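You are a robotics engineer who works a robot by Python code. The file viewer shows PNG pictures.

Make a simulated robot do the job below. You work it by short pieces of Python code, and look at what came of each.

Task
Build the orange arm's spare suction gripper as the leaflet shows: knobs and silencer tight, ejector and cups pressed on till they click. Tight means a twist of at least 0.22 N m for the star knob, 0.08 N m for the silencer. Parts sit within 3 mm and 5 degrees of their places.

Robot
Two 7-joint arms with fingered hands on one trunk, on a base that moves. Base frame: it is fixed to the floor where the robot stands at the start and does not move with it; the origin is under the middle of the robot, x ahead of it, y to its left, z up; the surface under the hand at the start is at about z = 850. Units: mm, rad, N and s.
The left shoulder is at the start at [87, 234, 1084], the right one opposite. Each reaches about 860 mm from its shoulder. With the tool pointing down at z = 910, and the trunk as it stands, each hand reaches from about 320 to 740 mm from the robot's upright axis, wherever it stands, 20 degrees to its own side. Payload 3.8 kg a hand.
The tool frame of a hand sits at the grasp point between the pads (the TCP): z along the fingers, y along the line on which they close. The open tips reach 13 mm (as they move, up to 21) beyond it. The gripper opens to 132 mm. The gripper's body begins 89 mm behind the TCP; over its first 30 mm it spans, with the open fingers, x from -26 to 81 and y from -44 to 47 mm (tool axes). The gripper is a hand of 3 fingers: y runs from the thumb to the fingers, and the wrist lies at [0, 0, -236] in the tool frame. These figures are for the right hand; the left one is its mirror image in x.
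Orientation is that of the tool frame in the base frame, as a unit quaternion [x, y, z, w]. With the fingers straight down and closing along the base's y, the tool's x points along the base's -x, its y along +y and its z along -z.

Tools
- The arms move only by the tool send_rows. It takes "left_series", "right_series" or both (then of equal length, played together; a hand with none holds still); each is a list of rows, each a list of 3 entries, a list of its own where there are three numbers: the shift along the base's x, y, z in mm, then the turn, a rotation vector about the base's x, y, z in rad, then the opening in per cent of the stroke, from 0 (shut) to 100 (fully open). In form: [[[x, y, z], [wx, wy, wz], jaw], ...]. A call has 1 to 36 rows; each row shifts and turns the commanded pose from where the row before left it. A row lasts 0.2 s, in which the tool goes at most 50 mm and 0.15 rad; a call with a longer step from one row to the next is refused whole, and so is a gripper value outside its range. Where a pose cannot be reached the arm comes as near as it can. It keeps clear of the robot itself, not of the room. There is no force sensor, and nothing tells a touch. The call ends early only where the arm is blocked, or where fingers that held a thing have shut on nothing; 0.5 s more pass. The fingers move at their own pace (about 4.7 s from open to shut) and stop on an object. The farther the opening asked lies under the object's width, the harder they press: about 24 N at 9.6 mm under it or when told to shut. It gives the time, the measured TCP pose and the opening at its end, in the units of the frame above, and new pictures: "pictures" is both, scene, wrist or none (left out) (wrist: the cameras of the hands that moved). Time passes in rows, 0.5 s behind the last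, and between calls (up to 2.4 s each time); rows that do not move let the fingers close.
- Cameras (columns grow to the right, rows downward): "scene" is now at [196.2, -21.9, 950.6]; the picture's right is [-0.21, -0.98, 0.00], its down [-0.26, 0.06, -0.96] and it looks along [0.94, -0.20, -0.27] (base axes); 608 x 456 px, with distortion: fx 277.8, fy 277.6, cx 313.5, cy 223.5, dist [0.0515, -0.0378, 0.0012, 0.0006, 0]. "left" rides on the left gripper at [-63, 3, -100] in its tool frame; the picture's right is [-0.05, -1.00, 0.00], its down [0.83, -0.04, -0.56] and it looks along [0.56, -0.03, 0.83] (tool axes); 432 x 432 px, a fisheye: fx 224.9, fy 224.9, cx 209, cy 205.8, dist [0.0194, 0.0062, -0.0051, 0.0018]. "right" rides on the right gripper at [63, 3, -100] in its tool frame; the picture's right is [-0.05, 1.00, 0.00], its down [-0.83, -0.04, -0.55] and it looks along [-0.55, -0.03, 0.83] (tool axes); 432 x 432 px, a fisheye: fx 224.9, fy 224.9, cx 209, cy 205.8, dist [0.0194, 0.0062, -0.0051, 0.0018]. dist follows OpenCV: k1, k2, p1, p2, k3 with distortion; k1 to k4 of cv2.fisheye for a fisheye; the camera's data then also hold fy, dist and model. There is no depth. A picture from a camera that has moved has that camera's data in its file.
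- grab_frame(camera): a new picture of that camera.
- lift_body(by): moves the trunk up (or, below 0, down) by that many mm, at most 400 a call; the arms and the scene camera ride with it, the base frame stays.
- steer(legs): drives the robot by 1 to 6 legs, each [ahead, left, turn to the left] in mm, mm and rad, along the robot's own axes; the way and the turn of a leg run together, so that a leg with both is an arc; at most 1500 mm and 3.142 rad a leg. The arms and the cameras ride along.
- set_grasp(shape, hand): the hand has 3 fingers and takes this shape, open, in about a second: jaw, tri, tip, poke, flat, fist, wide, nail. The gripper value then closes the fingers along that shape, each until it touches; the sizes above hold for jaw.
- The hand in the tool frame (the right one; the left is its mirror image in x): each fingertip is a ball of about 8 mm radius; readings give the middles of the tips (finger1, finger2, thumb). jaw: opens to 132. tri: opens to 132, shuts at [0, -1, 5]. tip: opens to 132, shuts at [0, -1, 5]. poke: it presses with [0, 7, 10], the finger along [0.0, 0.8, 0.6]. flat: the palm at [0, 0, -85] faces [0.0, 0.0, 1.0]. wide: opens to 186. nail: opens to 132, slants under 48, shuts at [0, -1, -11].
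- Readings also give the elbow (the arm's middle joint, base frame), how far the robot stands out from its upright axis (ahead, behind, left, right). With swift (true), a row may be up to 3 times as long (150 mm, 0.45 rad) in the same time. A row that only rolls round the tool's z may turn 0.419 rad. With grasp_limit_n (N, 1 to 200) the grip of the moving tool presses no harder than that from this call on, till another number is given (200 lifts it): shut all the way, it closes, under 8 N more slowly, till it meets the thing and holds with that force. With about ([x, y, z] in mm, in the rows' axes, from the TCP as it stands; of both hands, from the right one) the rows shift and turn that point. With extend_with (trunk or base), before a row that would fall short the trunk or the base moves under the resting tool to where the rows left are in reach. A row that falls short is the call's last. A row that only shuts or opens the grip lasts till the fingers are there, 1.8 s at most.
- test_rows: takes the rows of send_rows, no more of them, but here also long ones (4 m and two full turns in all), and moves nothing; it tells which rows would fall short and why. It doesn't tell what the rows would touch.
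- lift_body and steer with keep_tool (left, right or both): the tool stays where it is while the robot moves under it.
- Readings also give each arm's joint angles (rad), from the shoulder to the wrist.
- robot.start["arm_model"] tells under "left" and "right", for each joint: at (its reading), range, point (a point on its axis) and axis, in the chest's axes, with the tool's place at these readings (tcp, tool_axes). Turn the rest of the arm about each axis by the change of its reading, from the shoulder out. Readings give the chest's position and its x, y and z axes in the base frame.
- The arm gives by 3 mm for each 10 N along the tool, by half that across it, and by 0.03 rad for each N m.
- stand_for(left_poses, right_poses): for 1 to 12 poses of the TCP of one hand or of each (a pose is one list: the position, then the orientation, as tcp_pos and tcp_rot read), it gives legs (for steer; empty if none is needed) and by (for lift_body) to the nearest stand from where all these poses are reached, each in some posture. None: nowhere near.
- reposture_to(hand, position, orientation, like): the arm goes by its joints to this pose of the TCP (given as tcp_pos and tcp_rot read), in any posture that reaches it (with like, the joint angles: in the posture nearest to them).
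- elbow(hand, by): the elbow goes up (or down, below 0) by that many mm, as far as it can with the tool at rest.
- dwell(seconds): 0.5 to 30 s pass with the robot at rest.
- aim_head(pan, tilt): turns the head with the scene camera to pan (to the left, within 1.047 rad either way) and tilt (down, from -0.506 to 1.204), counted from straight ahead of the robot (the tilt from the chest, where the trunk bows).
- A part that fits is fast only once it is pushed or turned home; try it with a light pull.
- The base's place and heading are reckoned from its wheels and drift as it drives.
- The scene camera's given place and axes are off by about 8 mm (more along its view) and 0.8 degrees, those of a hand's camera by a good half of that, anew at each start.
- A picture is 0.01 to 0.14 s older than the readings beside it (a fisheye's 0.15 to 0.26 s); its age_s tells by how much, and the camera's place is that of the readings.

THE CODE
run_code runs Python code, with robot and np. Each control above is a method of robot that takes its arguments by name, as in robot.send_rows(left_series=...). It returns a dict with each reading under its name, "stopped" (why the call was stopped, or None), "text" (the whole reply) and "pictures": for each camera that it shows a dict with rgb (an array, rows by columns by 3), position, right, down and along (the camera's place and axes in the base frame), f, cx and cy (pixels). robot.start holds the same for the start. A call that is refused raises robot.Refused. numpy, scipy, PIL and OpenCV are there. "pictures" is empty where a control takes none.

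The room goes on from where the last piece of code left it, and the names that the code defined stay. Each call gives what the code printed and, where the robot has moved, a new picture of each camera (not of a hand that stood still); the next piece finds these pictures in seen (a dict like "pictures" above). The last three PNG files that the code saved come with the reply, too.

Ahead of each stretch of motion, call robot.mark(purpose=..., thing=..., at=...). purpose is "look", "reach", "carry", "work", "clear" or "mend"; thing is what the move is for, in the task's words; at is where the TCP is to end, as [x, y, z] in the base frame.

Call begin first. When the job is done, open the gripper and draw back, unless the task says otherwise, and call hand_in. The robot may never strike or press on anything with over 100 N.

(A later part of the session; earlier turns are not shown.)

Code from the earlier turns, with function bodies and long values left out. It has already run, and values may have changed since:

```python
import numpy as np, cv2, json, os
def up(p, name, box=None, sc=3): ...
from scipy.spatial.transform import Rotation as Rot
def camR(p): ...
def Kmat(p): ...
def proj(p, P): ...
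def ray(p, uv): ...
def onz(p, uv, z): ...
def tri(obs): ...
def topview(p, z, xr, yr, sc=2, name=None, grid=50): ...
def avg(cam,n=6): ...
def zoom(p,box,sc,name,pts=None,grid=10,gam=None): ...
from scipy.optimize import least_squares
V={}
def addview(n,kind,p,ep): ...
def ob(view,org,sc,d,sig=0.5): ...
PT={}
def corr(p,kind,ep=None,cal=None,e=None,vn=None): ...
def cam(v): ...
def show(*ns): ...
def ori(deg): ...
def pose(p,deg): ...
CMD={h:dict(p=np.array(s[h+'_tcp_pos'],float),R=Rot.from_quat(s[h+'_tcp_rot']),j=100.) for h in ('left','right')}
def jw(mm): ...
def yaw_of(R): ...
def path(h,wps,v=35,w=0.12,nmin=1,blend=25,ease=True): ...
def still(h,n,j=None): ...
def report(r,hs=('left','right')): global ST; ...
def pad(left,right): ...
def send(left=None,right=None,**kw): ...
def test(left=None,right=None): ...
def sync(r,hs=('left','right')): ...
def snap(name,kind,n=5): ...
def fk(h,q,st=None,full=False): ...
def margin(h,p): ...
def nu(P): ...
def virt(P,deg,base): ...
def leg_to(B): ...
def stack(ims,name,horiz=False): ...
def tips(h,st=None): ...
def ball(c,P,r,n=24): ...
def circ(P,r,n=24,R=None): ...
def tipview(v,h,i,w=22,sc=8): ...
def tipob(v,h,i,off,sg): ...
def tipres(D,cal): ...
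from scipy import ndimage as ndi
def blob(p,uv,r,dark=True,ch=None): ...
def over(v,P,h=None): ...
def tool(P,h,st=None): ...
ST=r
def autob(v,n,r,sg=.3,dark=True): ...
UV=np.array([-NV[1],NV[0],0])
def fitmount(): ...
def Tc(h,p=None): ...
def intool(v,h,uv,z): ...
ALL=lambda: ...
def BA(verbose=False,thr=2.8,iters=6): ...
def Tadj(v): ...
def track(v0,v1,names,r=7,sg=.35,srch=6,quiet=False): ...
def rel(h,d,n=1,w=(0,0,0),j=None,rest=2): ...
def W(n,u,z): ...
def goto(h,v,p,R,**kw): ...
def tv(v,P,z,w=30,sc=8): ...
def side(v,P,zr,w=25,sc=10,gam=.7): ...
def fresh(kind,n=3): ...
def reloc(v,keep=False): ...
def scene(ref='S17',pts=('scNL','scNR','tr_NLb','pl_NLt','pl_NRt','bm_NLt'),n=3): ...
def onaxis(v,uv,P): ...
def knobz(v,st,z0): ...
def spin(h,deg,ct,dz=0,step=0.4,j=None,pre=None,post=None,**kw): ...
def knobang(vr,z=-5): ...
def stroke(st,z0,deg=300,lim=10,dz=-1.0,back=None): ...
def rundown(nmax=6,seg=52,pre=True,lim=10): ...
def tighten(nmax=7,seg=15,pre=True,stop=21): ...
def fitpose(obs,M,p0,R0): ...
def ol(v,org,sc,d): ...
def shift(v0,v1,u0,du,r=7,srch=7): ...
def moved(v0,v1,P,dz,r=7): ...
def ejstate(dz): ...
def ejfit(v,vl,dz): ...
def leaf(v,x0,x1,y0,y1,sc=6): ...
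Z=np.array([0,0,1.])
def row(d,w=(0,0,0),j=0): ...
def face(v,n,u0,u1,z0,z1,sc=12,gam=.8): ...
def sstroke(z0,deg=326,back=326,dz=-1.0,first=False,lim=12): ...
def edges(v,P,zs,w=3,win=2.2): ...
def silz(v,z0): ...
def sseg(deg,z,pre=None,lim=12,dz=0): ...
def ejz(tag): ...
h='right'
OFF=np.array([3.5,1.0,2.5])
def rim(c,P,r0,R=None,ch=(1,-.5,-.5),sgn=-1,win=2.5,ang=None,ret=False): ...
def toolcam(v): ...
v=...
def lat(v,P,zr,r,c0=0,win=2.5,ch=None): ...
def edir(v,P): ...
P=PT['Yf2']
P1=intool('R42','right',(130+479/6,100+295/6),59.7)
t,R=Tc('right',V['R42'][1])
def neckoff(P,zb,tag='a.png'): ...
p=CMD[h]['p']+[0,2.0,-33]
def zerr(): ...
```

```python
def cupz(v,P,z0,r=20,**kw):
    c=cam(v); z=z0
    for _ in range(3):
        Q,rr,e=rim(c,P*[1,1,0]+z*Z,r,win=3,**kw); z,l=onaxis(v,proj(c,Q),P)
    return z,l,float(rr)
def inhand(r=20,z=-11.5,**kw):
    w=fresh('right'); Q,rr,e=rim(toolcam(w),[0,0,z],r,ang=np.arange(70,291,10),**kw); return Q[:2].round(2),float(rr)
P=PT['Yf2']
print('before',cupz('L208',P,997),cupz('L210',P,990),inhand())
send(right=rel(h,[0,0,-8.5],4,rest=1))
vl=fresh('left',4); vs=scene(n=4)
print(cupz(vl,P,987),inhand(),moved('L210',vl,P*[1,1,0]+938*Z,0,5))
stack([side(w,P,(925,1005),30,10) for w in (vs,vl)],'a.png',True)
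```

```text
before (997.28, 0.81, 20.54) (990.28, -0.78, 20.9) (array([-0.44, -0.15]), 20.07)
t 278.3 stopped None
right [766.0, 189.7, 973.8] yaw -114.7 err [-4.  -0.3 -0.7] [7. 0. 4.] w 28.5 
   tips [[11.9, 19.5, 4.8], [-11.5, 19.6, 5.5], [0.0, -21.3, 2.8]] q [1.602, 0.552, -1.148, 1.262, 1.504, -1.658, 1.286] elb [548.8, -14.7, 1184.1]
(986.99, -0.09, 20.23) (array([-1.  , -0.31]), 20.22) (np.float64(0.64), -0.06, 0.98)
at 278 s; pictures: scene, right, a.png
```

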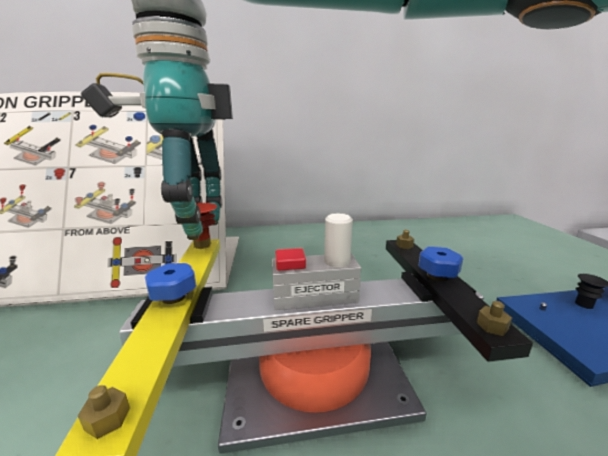

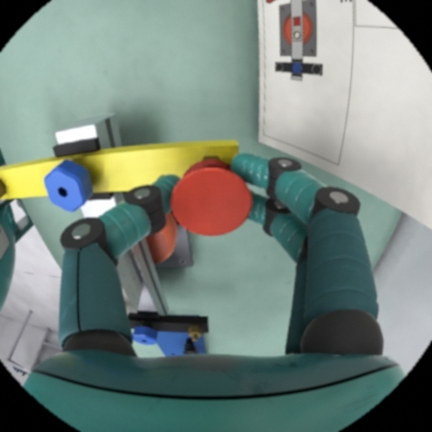

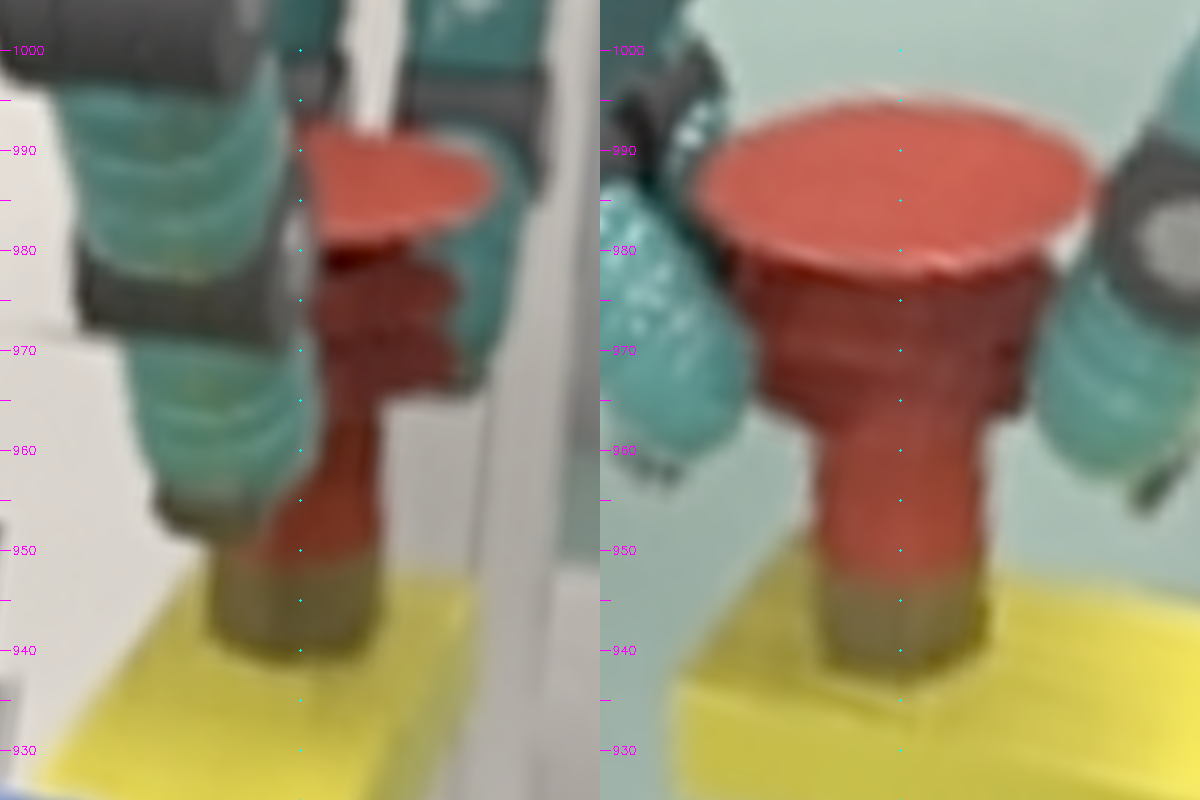

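```python
def relz(v0,v1,P,ztop=986.5,r=20):
    out=[]
    a=moved(v0,v1,P*[1,1,0]+937*Z,0,5); e=edir(v0,P)
    b=moved(v0,v1,P*[1,1,0]+ztop*Z+np.r_[e,0]*r*.4,0,9)
    return round(float(b[0]-a[0]),2),a,b
vl0,vs0=vl,vs
send(right=rel(h,[0,0,6],3,rest=1))
vl=fresh('left',4); vs=scene(n=4)
print(cupz(vl,P,987),inhand()); print(relz(vl0,vl,P)); print(relz(vs0,vs,P))
stack([side(w,P,(925,1005),30,10) for w in (vs,vl)],'a.png',True)
```

```text
t 279.2 stopped None
right [766.5, 189.0, 974.4] yaw -114.7 err [-3.5 -1.  -6.1] [6. 2. 4.] w 28.0 
   tips [[11.9, 19.5, 4.8], [-11.5, 19.6, 5.5], [-0.5, -23.0, 2.5]] q [1.606, 0.557, -1.147, 1.271, 1.506, -1.663, 1.292] elb [550.1, -15.3, 1185.6]
(987.11, -0.11, 20.18) (array([-0.93, -0.1 ]), 20.13)
(-0.05, (np.float64(0.29), -0.3, 0.99), (np.float64(0.24), -0.28, 1.0))
(0.21, (np.float64(0.07), -0.39, 0.99), (np.float64(0.28), 0.03, 0.98))
at 279 s; pictures: scene, a.png
```

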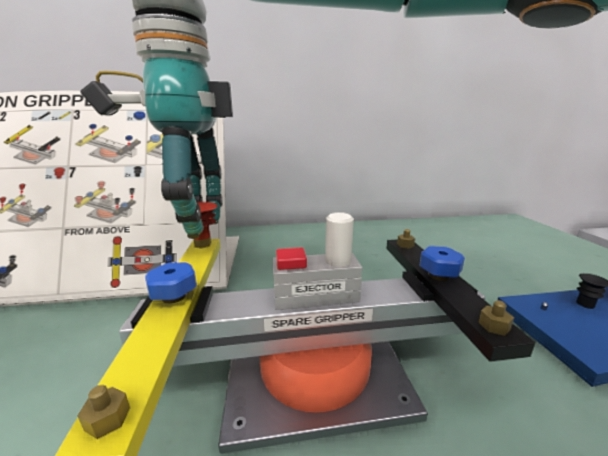

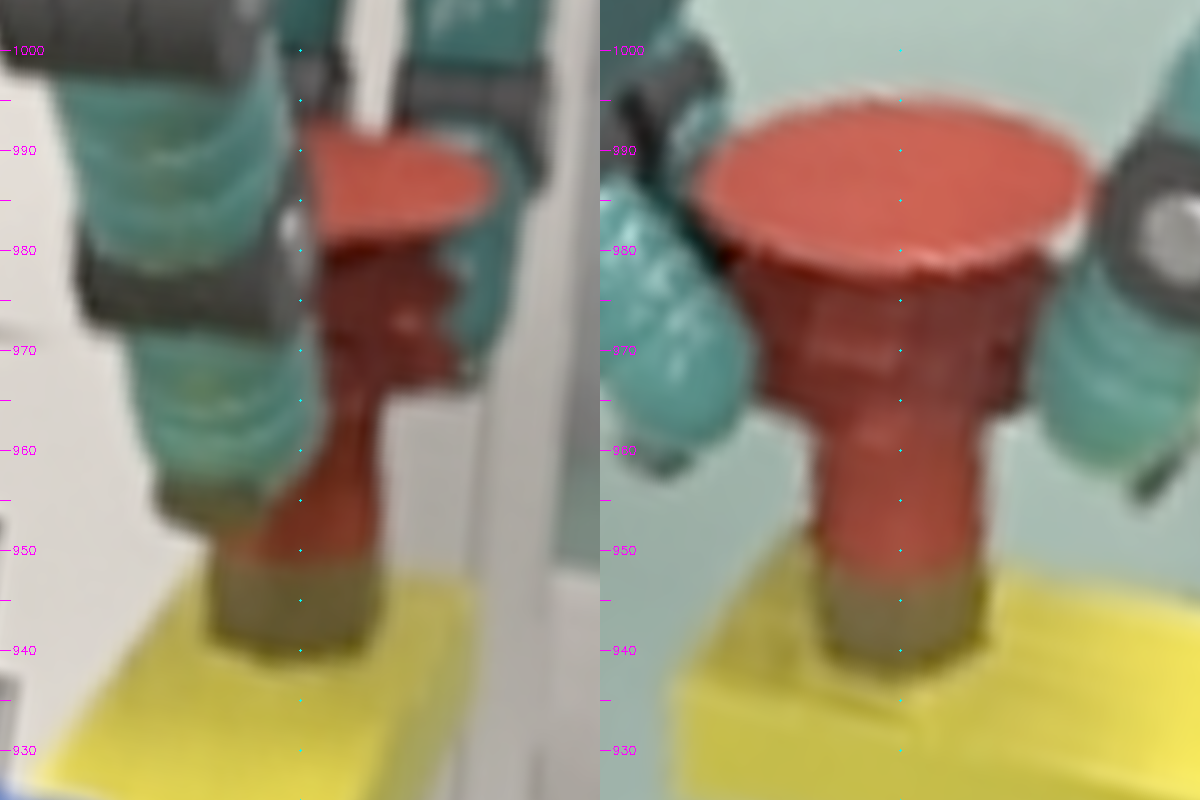

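```python
for w,cz in (('L20',1022.5),('L208',989.5),('L210',983.0),(vl0,974.5),(vl,980.5)):
    a=moved('L210',w,P*[1,1,0]+937*Z,0,5); z=cupz(w,P,max(cz+7.5,987),ang=np.arange(0,360,10) if w!='L20' else np.arange(90,271,10))
    print(w,cz,z,a[0],'top',round(z[0]-a[0],2),'top-cmd',round(z[0]-a[0]-cz,2))
print(CMD[h]['p'])
```

```text
L20 1022.5 (1032.21, -1.55, 21.33) 1.55 top 1030.66 top-cmd 8.16
L208 989.5 (997.28, 0.81, 20.54) 1.31 top 995.97 top-cmd 6.47
L210 983.0 (989.98, -0.45, 20.48) 0.0 top 989.98 top-cmd 6.98
L212 974.5 (986.99, -0.09, 20.23) 0.64 top 986.35 top-cmd 11.85
L215 980.5 (987.12, -0.09, 20.2) 0.93 top 986.19 top-cmd 5.69
[770.037 190.027 980.5  ]
at 279 s; pictures: none, as the robot has not moved
```

```python
send(right=rel(h,[0,0,1.2],1,rest=0))
vl=fresh('left',4); vs=scene(n=4)
print(cupz(vl,P,987),inhand()); print(relz(vl0,vl,P)); print(relz(vs0,vs,P))
stack([side(w,P,(925,1005),30,8) for w in (vs,vl)],'a.png',True)
```

```text
t 279.6 stopped None
right [766.5, 189.1, 974.5] yaw -114.7 err [-3.5 -0.9 -7.2] [5. 1. 4.] w 28.0 
   tips [[11.9, 19.5, 4.8], [-11.5, 19.6, 5.5], [-0.5, -23.0, 2.5]] q [1.606, 0.555, -1.147, 1.269, 1.504, -1.663, 1.292] elb [550.1, -15.3, 1185.6]
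(985.83, 1.63, 19.92) (array([-0.5 ,  0.01]), 20.03)
(0.47, (np.float64(-1.61), 1.99, 0.98), (np.float64(-1.14), 1.87, 0.99))
(0.5, (np.float64(-0.06), -0.54, 0.99), (np.float64(0.44), -0.08, 0.98))
at 280 s; pictures: scene, a.png
```

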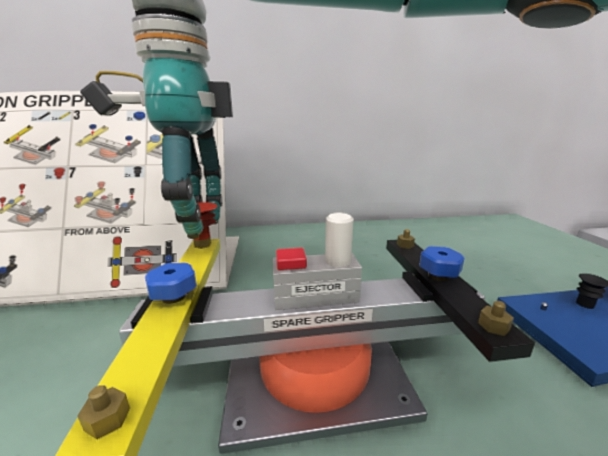

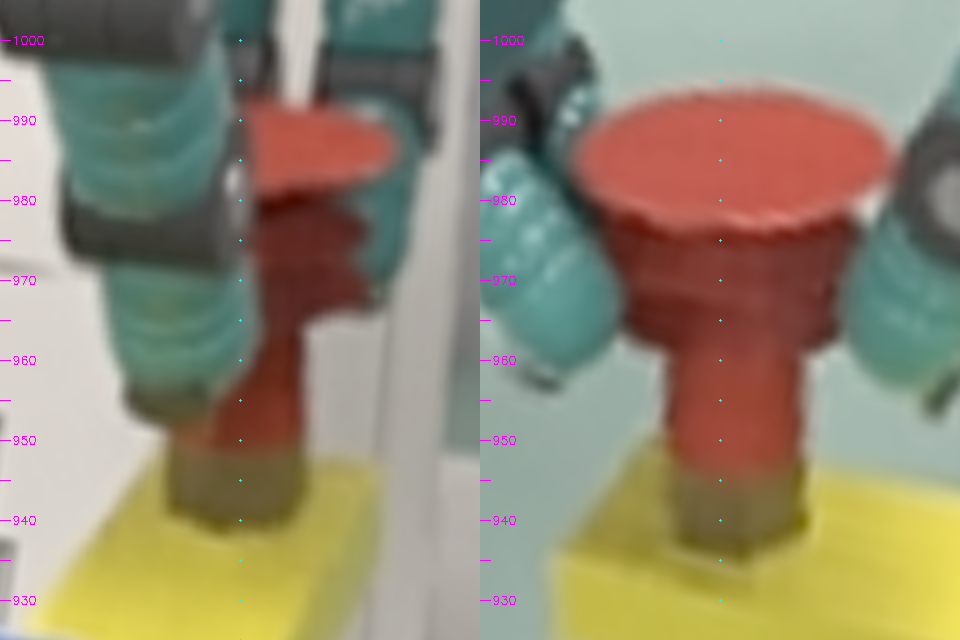

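```python
G1=np.array([541.8,-139.5,895.3])   # commanded pose that gripped the first cup (1 mm higher)
def leave(thing,nxt,G,op,zup=1028,zmid=1000):
    robot.mark(purpose='clear',thing=thing,at=(CMD[h]['p']*[1,1,0]-OFF+zup*Z).tolist())
    send(right=[row([0,0,-2.5],j=0),row([0,0,0],j=jw(op))])
    robot.mark(purpose='reach',thing=nxt,at=(G-OFF).tolist())
    p0=CMD[h]['p'].copy()
    r=path(h,[(p0*[1,1,0]+zup*Z,None,None),(G*[1,1,0]+zmid*Z,None,None),(G+36*Z,None,None)],v=42,blend=20)
    print(np.round(p0+np.cumsum([q[0] for q in r],0),0).tolist())
    send(right=r+still(h,1))
G2=G1-120*UV
leave('first red cup','second red cup',G2,54,1035,1005)
snap('R43','right'); vl=fresh('left',4); vs=scene(n=4)
print(cupz(vl,P,987)); print(relz(vl0,vl,P)); print(relz(vs0,vs,P))
tc=toolcam('R43'); print(rim(tc,[0,0,25.5],20,ang=np.arange(50,311,10),win=4))
stack([side(w,P,(925,1005),30,8) for w in (vs,vl)],'a.png',True)
```

```text
t 280.9 stopped None
right [766.7, 189.3, 974.7] yaw -114.7 err [-3.3 -0.7 -4.5] [7. 0. 4.] w 53.0 
   tips [[11.9, 33.8, 4.5], [-12.0, 35.0, 5.7], [0.1, -35.8, 4.2]] q [1.604, 0.555, -1.145, 1.267, 1.504, -1.662, 1.29] elb [549.9, -18.5, 1185.5]
[[770.0, 190.0, 1000.0], [766.0, 183.0, 1032.0], [746.0, 151.0, 1032.0], [724.0, 117.0, 1030.0], [702.0, 83.0, 1028.0], [680.0, 49.0, 1025.0], [659.0, 15.0, 1023.0], [637.0, -20.0, 1021.0], [615.0, -54.0, 1018.0], [594.0, -88.0, 1016.0], [572.0, -122.0, 1014.0], [550.0, -157.0, 1011.0], [529.0, -191.0, 1009.0], [507.0, -225.0, 1007.0], [492.0, -248.0, 992.0], [492.0, -249.0, 952.0], [492.0, -249.0, 931.0]]
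t 284.9 stopped None
right [485.6, -248.2, 928.4] yaw -114.7 err [-6.3  0.5 -2.9] [7. 0. 4.] w 53.4 
   tips [[11.9, 33.8, 4.5], [-12.0, 35.0, 5.7], [0.1, -35.8, 4.2]] q [0.869, 1.932, -1.077, 1.874, 1.82, -1.15, 0.452] elb [209.8, -225.4, 1278.8]
(985.86, 1.88, 20.02)
(0.44, (np.float64(-1.48), 0.78, 0.95), (np.float64(-1.04), 1.41, 0.95))
(0.32, (np.float64(0.23), -0.37, 0.99), (np.float64(0.55), -4.0, 0.41))
(array([ 1.188,  3.402, 25.5  ]), np.float64(19.74), 0.04)
at 285 s; pictures: scene, right, a.png
```

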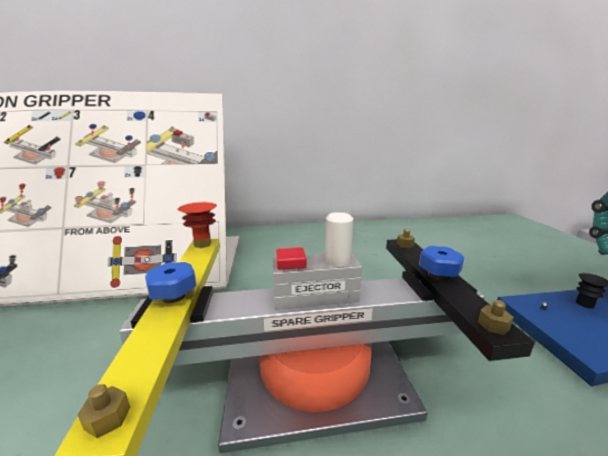

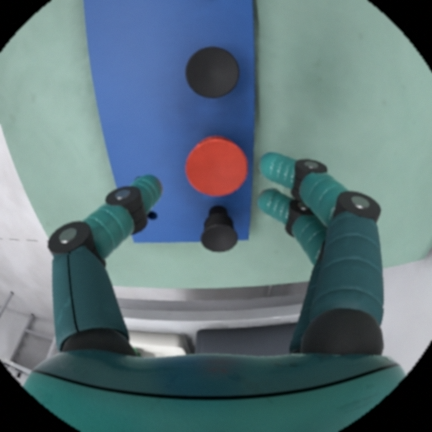

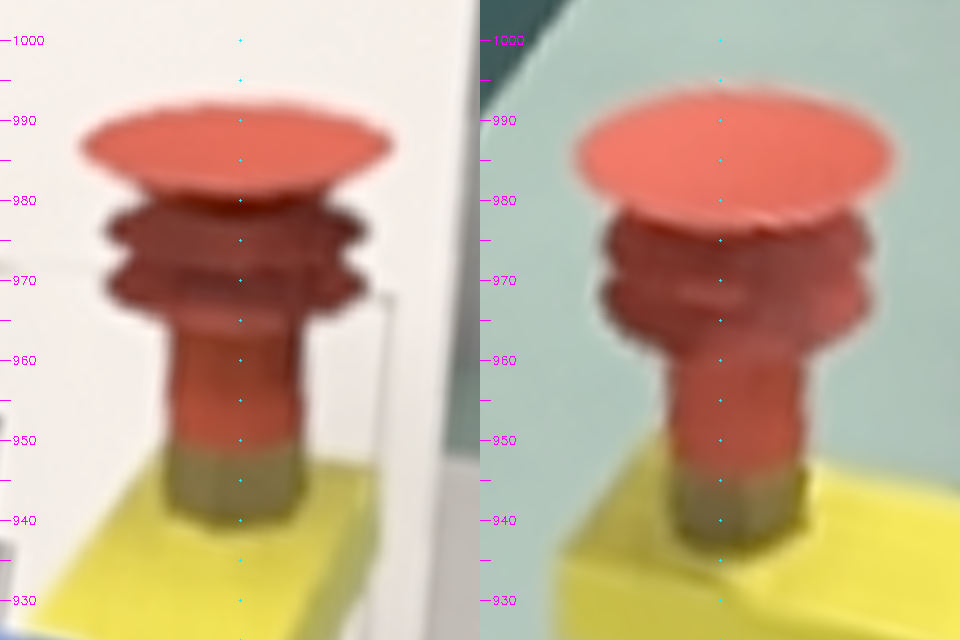

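```python
Ls=[k for k in V if k[0]=='L' and k[1:].isdigit() and int(k[1:])>=208]; Ss=[k for k in V if k[0]=='S' and k[1:].isdigit() and int(k[1:])>=207]
print(Ls,Ss)
import matplotlib
def prof(v,P,zz,l=0,w=2,ch=(.299,.587,.114)):
    c=cam(v); e=np.r_[edir(v,P),0]; A,Zz=np.meshgrid(np.arange(l-w,l+w+.1,.5),zz); Q=P*[1,1,0]+A[...,None]*e; Q[...,2]=Zz
    uv=proj(c,Q); return ndi.map_coordinates(c['rgb'].astype(float)@np.array(ch),[uv[...,1],uv[...,0]],order=3).mean(1)
def edg(v,P,z0,sgn,l=0,w=3,ch=(.299,.587,.114),win=2.5):
    zz=np.arange(z0-win-1.5,z0+win+1.5,.05); g=ndi.gaussian_filter1d(prof(v,P,zz,l,w,ch),8,order=1)*sgn; m=np.abs(zz-z0)<win; k=(g*m).argmax()
    wt=np.clip(g-.5*g[k],0,None)*(np.abs(np.arange(len(g))-k)<30); return round(float((wt*zz).sum()/wt.sum()),2)
for w in Ls[2:]:
    a=moved('L212',w,P*[1,1,0]+937*Z,0,5); d=a[0]; l=a[1]
    e=[edg(w,P,995+d,1,l),edg(w,P,977+d,1,l),edg(w,P,946.5+d,1,l,ch=(1,-1,0)),edg(w,P,937+d,-1,l),edg(w,P,921+d,-1,l,ch=(0,0,1),win=4)]
    print(w,e,np.round(np.array(e)-e[-1],2))
for w in Ss[2:]:
    e=[edg(w,P,992,1,8,1.5),edg(w,P,981,1,7,2),edg(w,P,948.5,1,3,2,ch=(1,-1,0)),edg(w,P,939,-1,0)]
    print(w,e,np.round(np.array(e)-e[-1],2))
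```

```text
['L208', 'L210', 'L212', 'L215', 'L218', 'L221'] ['S207', 'S209', 'S213', 'S216', 'S219', 'S222']
Traceback (most recent call last):
  File "code104", line 3, in <module>
    import matplotlib
ModuleNotFoundError: No module named 'matplotlib'
at 285 s; pictures: none, as the robot has not moved
```

```python
def prof(v,P,zz,l=0,w=2,ch=(.299,.587,.114)):
    c=cam(v); e=np.r_[edir(v,P),0]; A,Zz=np.meshgrid(np.arange(l-w,l+w+.1,.5),zz); Q=P*[1,1,0]+A[...,None]*e; Q[...,2]=Zz
    uv=proj(c,Q); return ndi.map_coordinates(c['rgb'].astype(float)@np.array(ch),[uv[...,1],uv[...,0]],order=3).mean(1)
def edg(v,P,z0,sgn,l=0,w=3,ch=(.299,.587,.114),win=2.5):
    zz=np.arange(z0-win-1.5,z0+win+1.5,.05); g=ndi.gaussian_filter1d(prof(v,P,zz,l,w,ch),8,order=1)*sgn; m=np.abs(zz-z0)<win; k=(g*m).argmax()
    wt=np.clip(g-.5*g[k],0,None)*(np.abs(np.arange(len(g))-k)<30); return round(float((wt*zz).sum()/wt.sum()),2)
for w in Ls[2:]:
    a=moved('L212',w,P*[1,1,0]+937*Z,0,5); d=a[0]; l=a[1]
    e=[edg(w,P,995+d,1,l),edg(w,P,977+d,1,l),edg(w,P,946.5+d,1,l,ch=(1,-1,0)),edg(w,P,937+d,-1,l),edg(w,P,921+d,-1,l,ch=(0,0,1),win=4)]
    print(w,e,np.round(np.array(e)-e[-1],2))
for w in Ss[2:]:
    e=[edg(w,P,992,1,8,1.5),edg(w,P,981,1,7,2),edg(w,P,948.5,1,3,2,ch=(1,-1,0)),edg(w,P,939,-1,0)]
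    print(w,e,np.round(np.array(e)-e[-1],2))
stack([side(w,P,(932,968),14,12) for w in ('S207','S213','S219','S222')],'a.png',True)
stack([side(w,P,(932,968),14,12) for w in ('L208','L212','L218','L221')],'b.png',True)
stack([side('S222',PT['Yn2'],(925,968),18,14),side('S222',PT['Bn2'],(925,968),18,14)],'c.png',True)
```

```text
L212 [994.91, 977.73, 946.85, 936.6, 919.63] [75.28 58.1  27.22 16.97  0.  ]
L215 [995.05, 978.05, 947.0, 936.92, 919.77] [75.28 58.28 27.23 17.15  0.  ]
L218 [993.66, 976.52, 945.75, 935.14, 917.46] [76.2  59.06 28.29 17.68  0.  ]
L221 [993.62, 976.47, 945.38, 935.1, 918.22] [75.4  58.25 27.16 16.88  0.  ]
S213 [992.04, 980.97, 948.82, 938.41] [53.63 42.56 10.41  0.  ]
S216 [992.31, 981.56, 948.87, 938.53] [53.78 43.03 10.34  0.  ]
S219 [992.34, 981.62, 948.68, 938.32] [54.02 43.3  10.36  0.  ]
S222 [991.77, 981.48, 948.89, 938.59] [53.18 42.89 10.3   0.  ]
at 285 s; pictures: a.png, b.png, c.png
```

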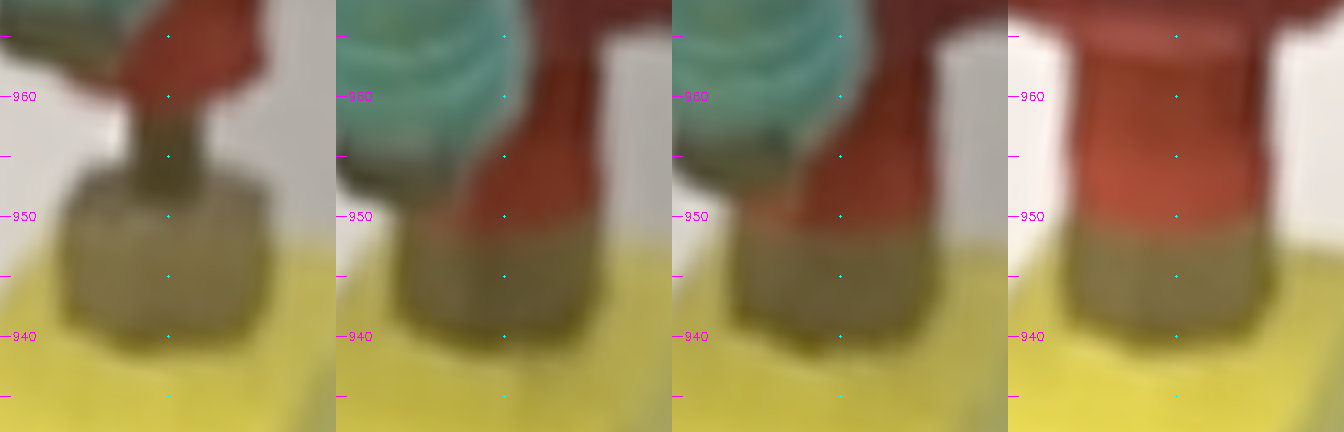

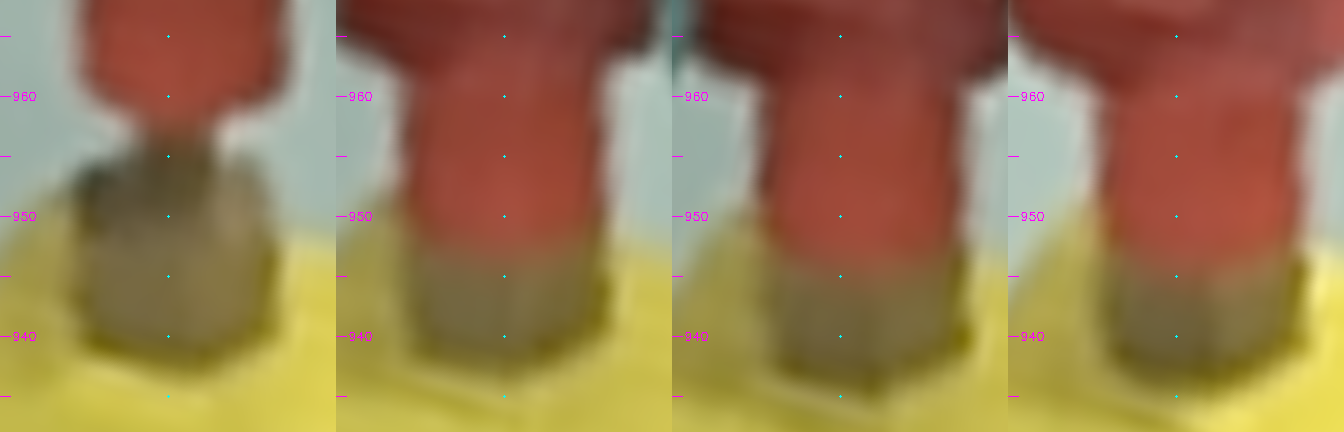

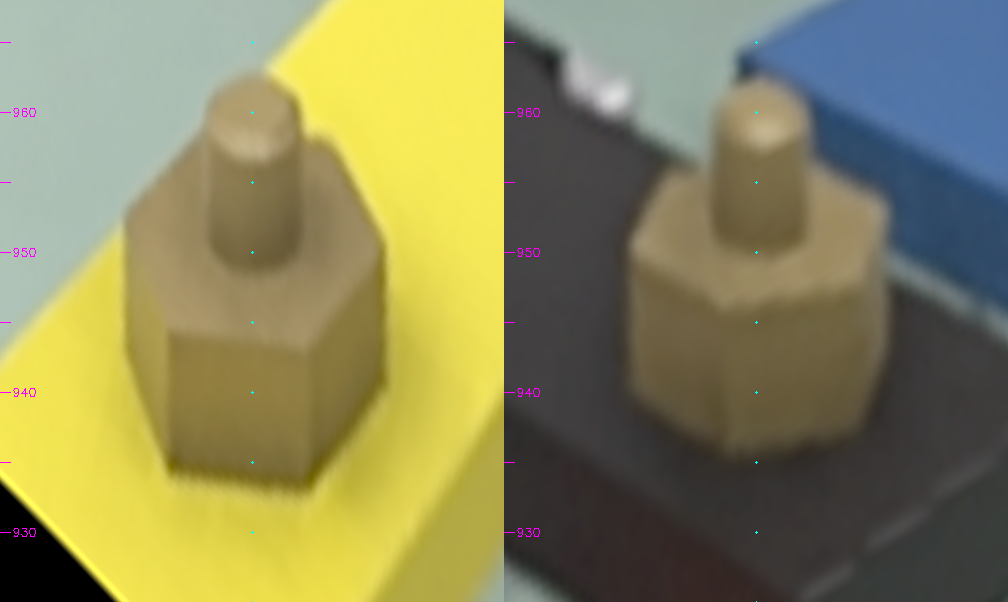

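```python
def grip(thing,dxy,dz,op):
    p=CMD[h]['p']+CMD[h]['R'].apply([dxy[0],dxy[1],0])*[1,1,0]-dz*Z
    robot.mark(purpose='reach',thing=thing,at=(p-OFF).tolist())
    send(right=path(h,[(p+[0,0,dz*.55],None,None),(p,None,None)],v=18)+[row([0,0,0],j=jw(op))]+still(h,3,0))
grip('second red cup',(-.2,3.0),37,54)
print(inhand(z=-10)); 
zoom(V[fresh('right')][1],(130,130,310,290),4,'a.png',grid=20);
```

```text
t 287.7 stopped None
right [489.7, -249.1, 891.4] yaw -114.7 err [-4.9  1.  -2.9] [7. 0. 4.] w 26.4 
   tips [[11.1, 19.8, 4.3], [-11.5, 23.0, 4.7], [0.2, -20.0, 2.7]] q [0.826, 1.864, -1.105, 1.847, 1.761, -1.086, 0.473] elb [222.5, -231.3, 1265.2]
(array([-2.14,  2.44]), 20.95)
at 288 s; pictures: scene, right, a.png
```

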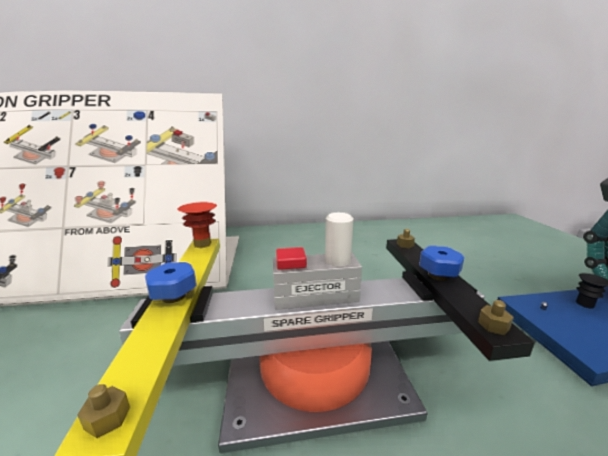

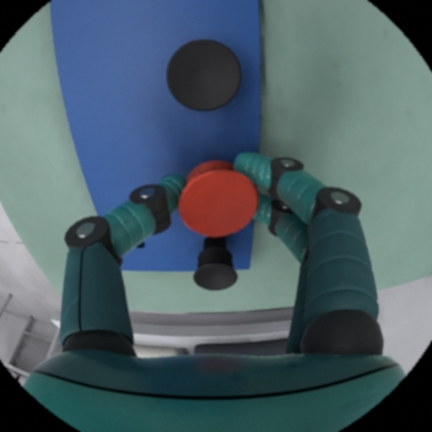

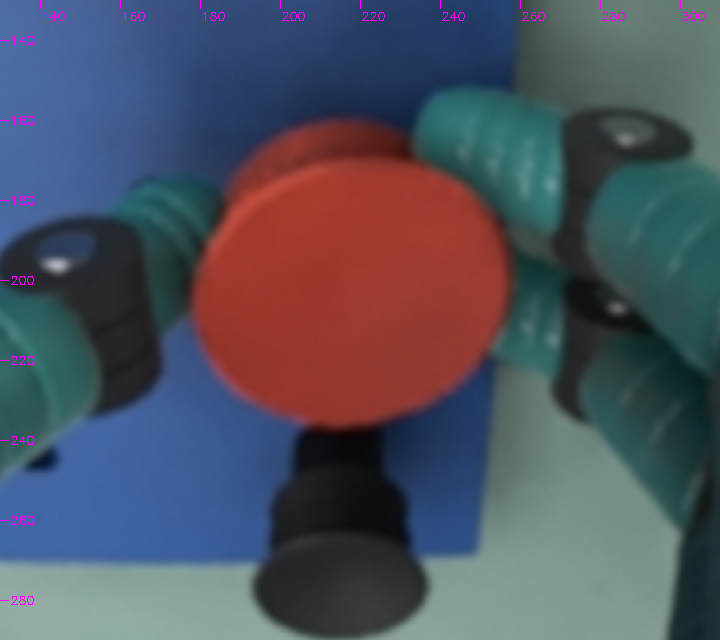

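```python
def rim3(c,P,r=20.05,ch=(1,-.5,-.5),sgn=-1,ang=np.arange(0,360,6),w0=(0,0),its=5):
    g=c['rgb'].astype(float)@np.array(ch,float); y=np.r_[P,w0].astype(float)
    for it in range(its):
        R=Rot.from_rotvec([y[3],y[4],0]); uvs=[]; win=2.5 if it<2 else 1.2
        for a in np.radians(ang):
            rr=np.arange(r-win-1,r+win+1,.05); q=np.c_[rr*np.cos(a),rr*np.sin(a),0*rr]
            uv=proj(c,y[:3]+R.apply(q)); pr=ndi.map_coordinates(g,[uv[:,1],uv[:,0]],order=3)
            d=ndi.gaussian_filter1d(pr,5,order=1); d=np.abs(d) if sgn==0 else d*sgn; d[:20]=0; d[-20:]=0; k=d.argmax()
            if d[k]<=0: continue
            w=np.clip(d-.6*d[k],0,None)*(np.abs(np.arange(len(d))-k)<20); uvs.append((uv*w[:,None]).sum(0)/w.sum())
        uvs=np.array(uvs); D=ray(c,uvs); o=np.asarray(c['position'])
        def f(y):
            n=Rot.from_rotvec([y[3],y[4],0]).apply([0,0,1]); Q=o+D*(((y[:3]-o)@n)/(D@n))[:,None]; return np.linalg.norm(Q-y[:3],axis=1)-r
        s=least_squares(f,y,loss='cauchy',f_scale=.1,x_scale=[1,1,1,.05,.05]); y=s.x
    n=Rot.from_rotvec([y[3],y[4],0]).apply([0,0,1])
    return y[:3].round(2),n.round(3),round(float(np.median(np.abs(s.fun))),3),uvs
Rs_=[k for k in V if k[0]=='R' and k[1:].isdigit() and int(k[1:])>=208]
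for w in ['R41','R42']+Rs_+['R43','R40']:
    a=rim3(toolcam(w),[0,1,{'R43':28,'R40':34}.get(w,-11)]); print(w,a[:3])
```

```text
R41 (array([  0.19,  -0.11, -12.08]), array([-0.018,  0.019,  1.   ]), 0.096)
R42 (array([  0.23,  -0.08, -12.14]), array([-0.001, -0.001,  1.   ]), 0.081)
R211 (array([  0.29,  -0.06, -11.77]), array([-0.03 , -0.001,  1.   ]), 0.053)
R214 (array([ -0.3 ,  -0.19, -12.42]), array([-0.003, -0.015,  1.   ]), 0.066)
R217 (array([ -0.42,   0.02, -12.1 ]), array([-0.001, -0.014,  1.   ]), 0.083)
R220 (array([ -0.36,   0.12, -11.65]), array([ 0.001, -0.016,  1.   ]), 0.075)
R223 (array([ -1.81,   3.69, -11.49]), array([-0.011, -0.106,  0.994]), 0.062)
R224 (array([ -1.81,   3.7 , -11.53]), array([-0.009, -0.109,  0.994]), 0.076)
R43 (array([ 0.4 ,  3.4 , 28.05]), array([-0.058,  0.001,  0.998]), 0.102)
R40 (array([ 1.44,  2.53, 34.  ]), array([-0.067, -0.009,  0.998]), 0.079)
at 288 s; pictures: none, as the robot has not moved
```

```python
def level(n_tool,v):
    """commanded orientation that makes the tool-frame axis n point straight down"""
    Rerr=Rot.from_rotvec([.006,0.0005,.004])   # reached = Rerr*commanded
    a=(Rerr*CMD[h]['R']).apply(n_tool); w=np.cross(a,[0,0,-1]); w=w/np.linalg.norm(w)*np.arcsin(np.linalg.norm(w))
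    return Rot.from_rotvec(w)*CMD[h]['R']
RUP=CMD[h]['R']
print((Rot.from_rotvec([.006,0.0005,.004])*RUP).apply([0,0,1]))
P=PT['Yn2']
def plan(P,top,n,zb=995,off=np.array([4.5,1.5,3.0]),zmid=1025):
    R=level(n,None); b=R.apply(np.array(top)+35*np.array(n)); T=P*[1,1,0]+zb*Z-b
    p0=CMD[h]['p'].copy()
    return T,path(h,[(p0*[1,1,0]+(zmid-25)*Z,None,None),(p0*[.6,.6,0]+(T+off)*[.4,.4,0]+zmid*Z,None,None),(T+off,R,None)],v=40,blend=50)
T,r2=plan(P,[-1.8,3.7,-11.5],[-.01,-.107,.994])
t=test(right=r2)
if 'every row is in reach' in t['text']:
    robot.mark(purpose='carry',thing='second red cup',at=(T-43*Z).tolist())
    send(right=[row([0,0,4]),row([0,0,6]),row([0,0,10])])
    w=fresh('right'); a=rim3(toolcam(w),[-1.8,3.7,-11.5],w0=(.1,0)); print(a[:3])
    zoom(V[w][1],(130,130,310,290),4,'a.png',pts=a[3],grid=20)
    if a[2]<.15 and a[1][2]>.98:
        T,r2=plan(P,a[0],a[1]); print(np.round(CMD[h]['p']+np.cumsum([q[0] for q in r2],0),0).tolist())
        send(right=r2+still(h,1))
        snap('R44','right'); vs=scene(); vl=fresh('left',4)
        a=rim3(toolcam('R44'),a[0],w0=(.1,0)); print(a[:3])
        zoom(V['R44'][1],(130,100,310,260),6,'a.png',pts=over('R44',[P]),grid=20)
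        stack([side(vs,P,(925,1045),35,7),side(vl,P,(925,1045),35,7)],'b.png',True)
```

```text
[ 0.     0.001 -1.   ]
TEST every row is in reach
right fingertips at the last pose, as now bent (base frame): [[608.0, 279.0, 1015.0], [600.0, 256.0, 1015.0], [566.0, 285.0, 1012.0]]
t 288.8 stopped None
right [489.3, -249.4, 910.2] yaw -114.7 err [-5.3  0.7 -4.1] [7. 0. 6.] w 26.4 
   tips [[11.1, 19.8, 4.3], [-11.5, 23.0, 4.7], [0.2, -20.0, 2.7]] q [0.843, 1.894, -1.082, 1.857, 1.789, -1.121, 0.463] elb [217.1, -230.1, 1272.1]
(array([ -1.91,   3.71, -11.38]), array([-0.017, -0.109,  0.994]), 0.075)
[[495.0, -250.0, 934.0], [495.0, -249.0, 970.0], [498.0, -233.0, 995.0], [503.0, -201.0, 1006.0], [510.0, -163.0, 1010.0], [517.0, -125.0, 1015.0], [523.0, -87.0, 1019.0], [530.0, -49.0, 1023.0], [537.0, -10.0, 1024.0], [544.0, 28.0, 1024.0], [551.0, 66.0, 1024.0], [557.0, 104.0, 1023.0], [564.0, 143.0, 1023.0], [571.0, 181.0, 1022.0], [578.0, 219.0, 1022.0], [584.0, 258.0, 1022.0], [588.0, 277.0, 1021.0]]
t 292.8 stopped None
right [584.3, 278.3, 1017.7] yaw -114.6 err [-3.5  1.6 -3.6] [ 7. -4.  9.] w 26.3 
   tips [[11.1, 19.8, 4.3], [-11.5, 23.0, 4.7], [-0.5, -20.1, 4.1]] q [1.689, 0.569, -1.121, 2.028, 1.571, -1.726, 2.058] elb [549.9, -11.9, 1212.7]
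(array([ -1.94,   3.01, -11.6 ]), array([ 0.019, -0.071,  0.997]), 0.085)
at 293 s; pictures: scene, right, a.png, b.png
```

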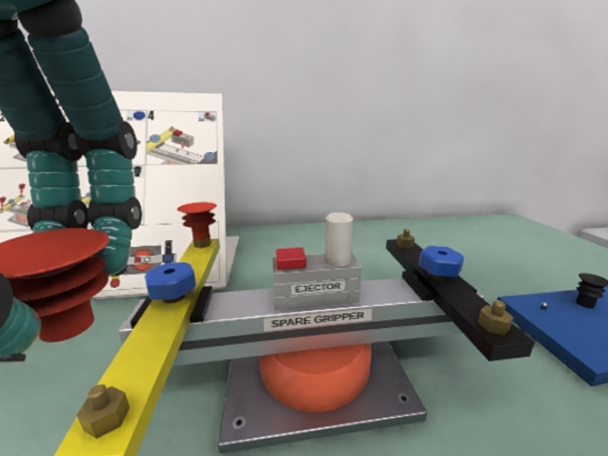

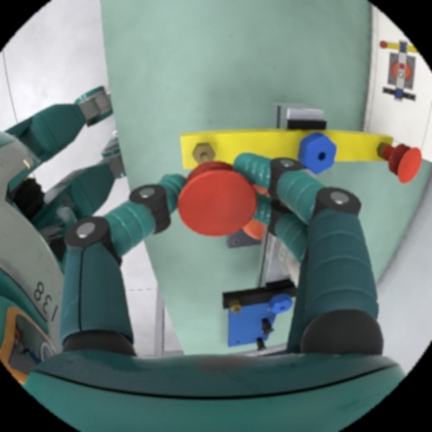

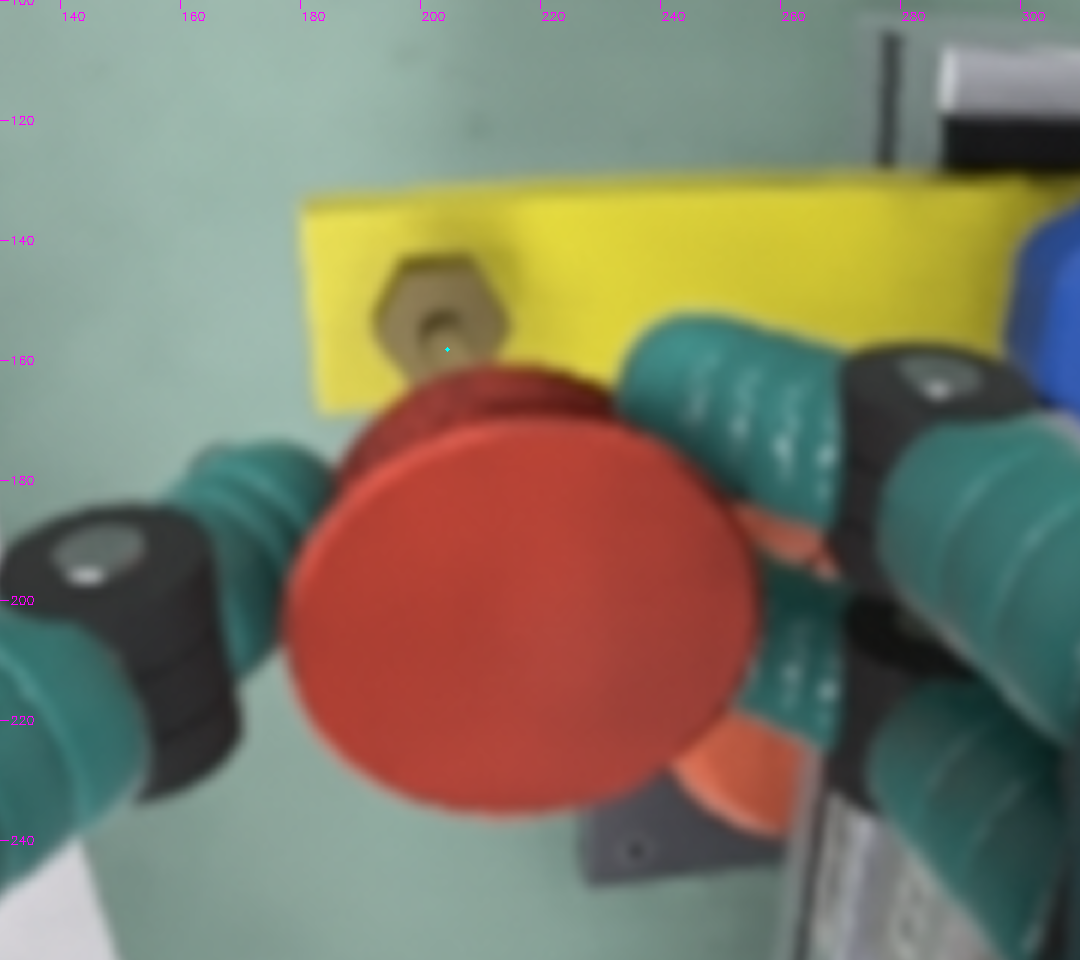

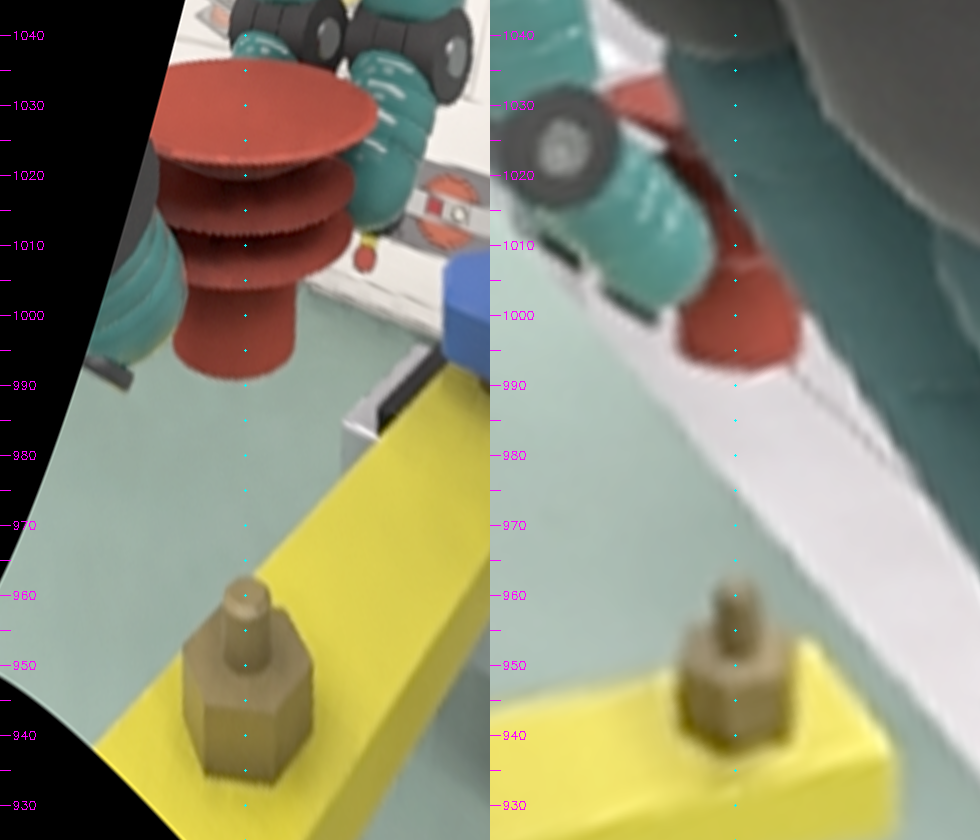

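```python
c=cam(vs); a2=rim3(c,P*[1,1,0]+[0,1.5,1029.5],ang=np.r_[np.arange(-200,-70,5),np.arange(-60,45,5)]); print(a2[:3])
t,R=Tc('right',V['R44'][1]); print('hand: top',t+R.apply(a[0]),'axis',R.apply(a[1]),'bottom',t+R.apply(a[0]+35*a[1]))
print('nipple by hand cam',onz(cam('R44'),(130+442/6,100+349/6),959.7), onz(cam('R44'),(130+441/6,100+329/6),951.3))
for w in (vs,vl):
    print(w,edir(w,P),'neck',lat(w,P,(995.5,997.5),8.6,-1 if w==vs else .5),'pin',lat(w,P,(958,960) if w==vs else (956,959),3.3,win=1.5),'hex',lat(w,P,(944,950),9))
print('right edges',[lat(vs,P,(z-.5,z+.5),r,-1.5) for z,r in((1028.5,20),(1018,16.6),(1011.5,16.6),(1002,8.7))])
```

```text
(array([ 590.5 ,  273.84, 1028.25]), array([-0.059, -0.028,  0.998]), 0.095)
hand: top [ 585.302  272.993 1030.643] axis [ 0.054  0.019 -0.998] bottom [587.18  273.671 995.71 ]
nipple by hand cam [584.06  272.413 959.7  ] [584.457 271.933 951.3  ]
S226 [ 0.223 -0.975] neck (-1.6, 8.7) pin (-0.06, 3.79) hex (0.35, 9.39)
L227 [-0.688  0.725] neck (0.5, 8.98) pin (0.2, 3.31) hex (0.07, 8.55)
code96:8: RuntimeWarning: invalid value encountered in scalar divide
  m=np.abs(aa-c0-s*r)<win; k=np.argmax(G*m); w=np.clip(G-.5*G[k],0,None)*(np.abs(np.arange(len(G))-k)<28); out.append((w*aa).sum()/w.sum())
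right edges [(nan, nan), (-0.1, 15.62), (-1.1, 16.46), (-0.61, 7.82)]
at 293 s; pictures: none, as the robot has not moved
```

```python
def movept(b_tool,d,w=(0,0,0)):
    R=Rot.from_rotvec(w)*CMD[h]['R']; return CMD[h]['p']+CMD[h]['R'].apply(b_tool)+d-R.apply(b_tool),R
bt=a[0]+35*a[1]
p,R=movept(bt,np.array([-2.3,-2.3,-32.5]),(-.016,.046,0))
send(right=path(h,[(p,R,None)],v=14)+still(h,1))
o,vs,vl=neckoff(P,962.7); print(o)
w=fresh('right'); a=rim3(toolcam(w),a[0],w0=(.07,0)); print(a[:3])
t,R=Tc('right',V[w][1]); print('hand: top',t+R.apply(a[0]),'axis',R.apply(a[1]),'bottom',t+R.apply(a[0]+35*a[1]))
print(rim3(cam(vs),P*[1,1,0]+[0,0,997.5],ang=np.r_[np.arange(-200,45,5)])[:3])
```

```text
t 294.0 stopped None
right [582.6, 275.2, 984.7] yaw -114.4 err [-4.   0.4 -4.2] [ 4. -1.  8.] w 26.3 
   tips [[11.1, 19.8, 4.3], [-11.5, 23.0, 4.7], [-0.5, -20.1, 4.1]] q [1.637, 0.55, -1.169, 2.002, 1.543, -1.709, 2.032] elb [547.5, -13.6, 1195.0]
S228 neck (1.65, 7.88) hex (0.12, 9.42) pin (0.52, 1.95)
L229 neck (0.52, 8.35) hex (0.13, 8.55) pin (0.33, 3.32)
[2.91  2.227]
(array([ -1.88,   3.06, -11.64]), array([ 0.023, -0.078,  0.997]), 0.071)
hand: top [584.761 271.072 998.619] axis [-0.     0.007 -1.   ] bottom [584.752 271.316 963.609]
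(array([586.87, 271.41, 996.33]), array([-0.   , -0.012,  1.   ]), 0.059)
at 294 s; pictures: scene, right, a.png
```

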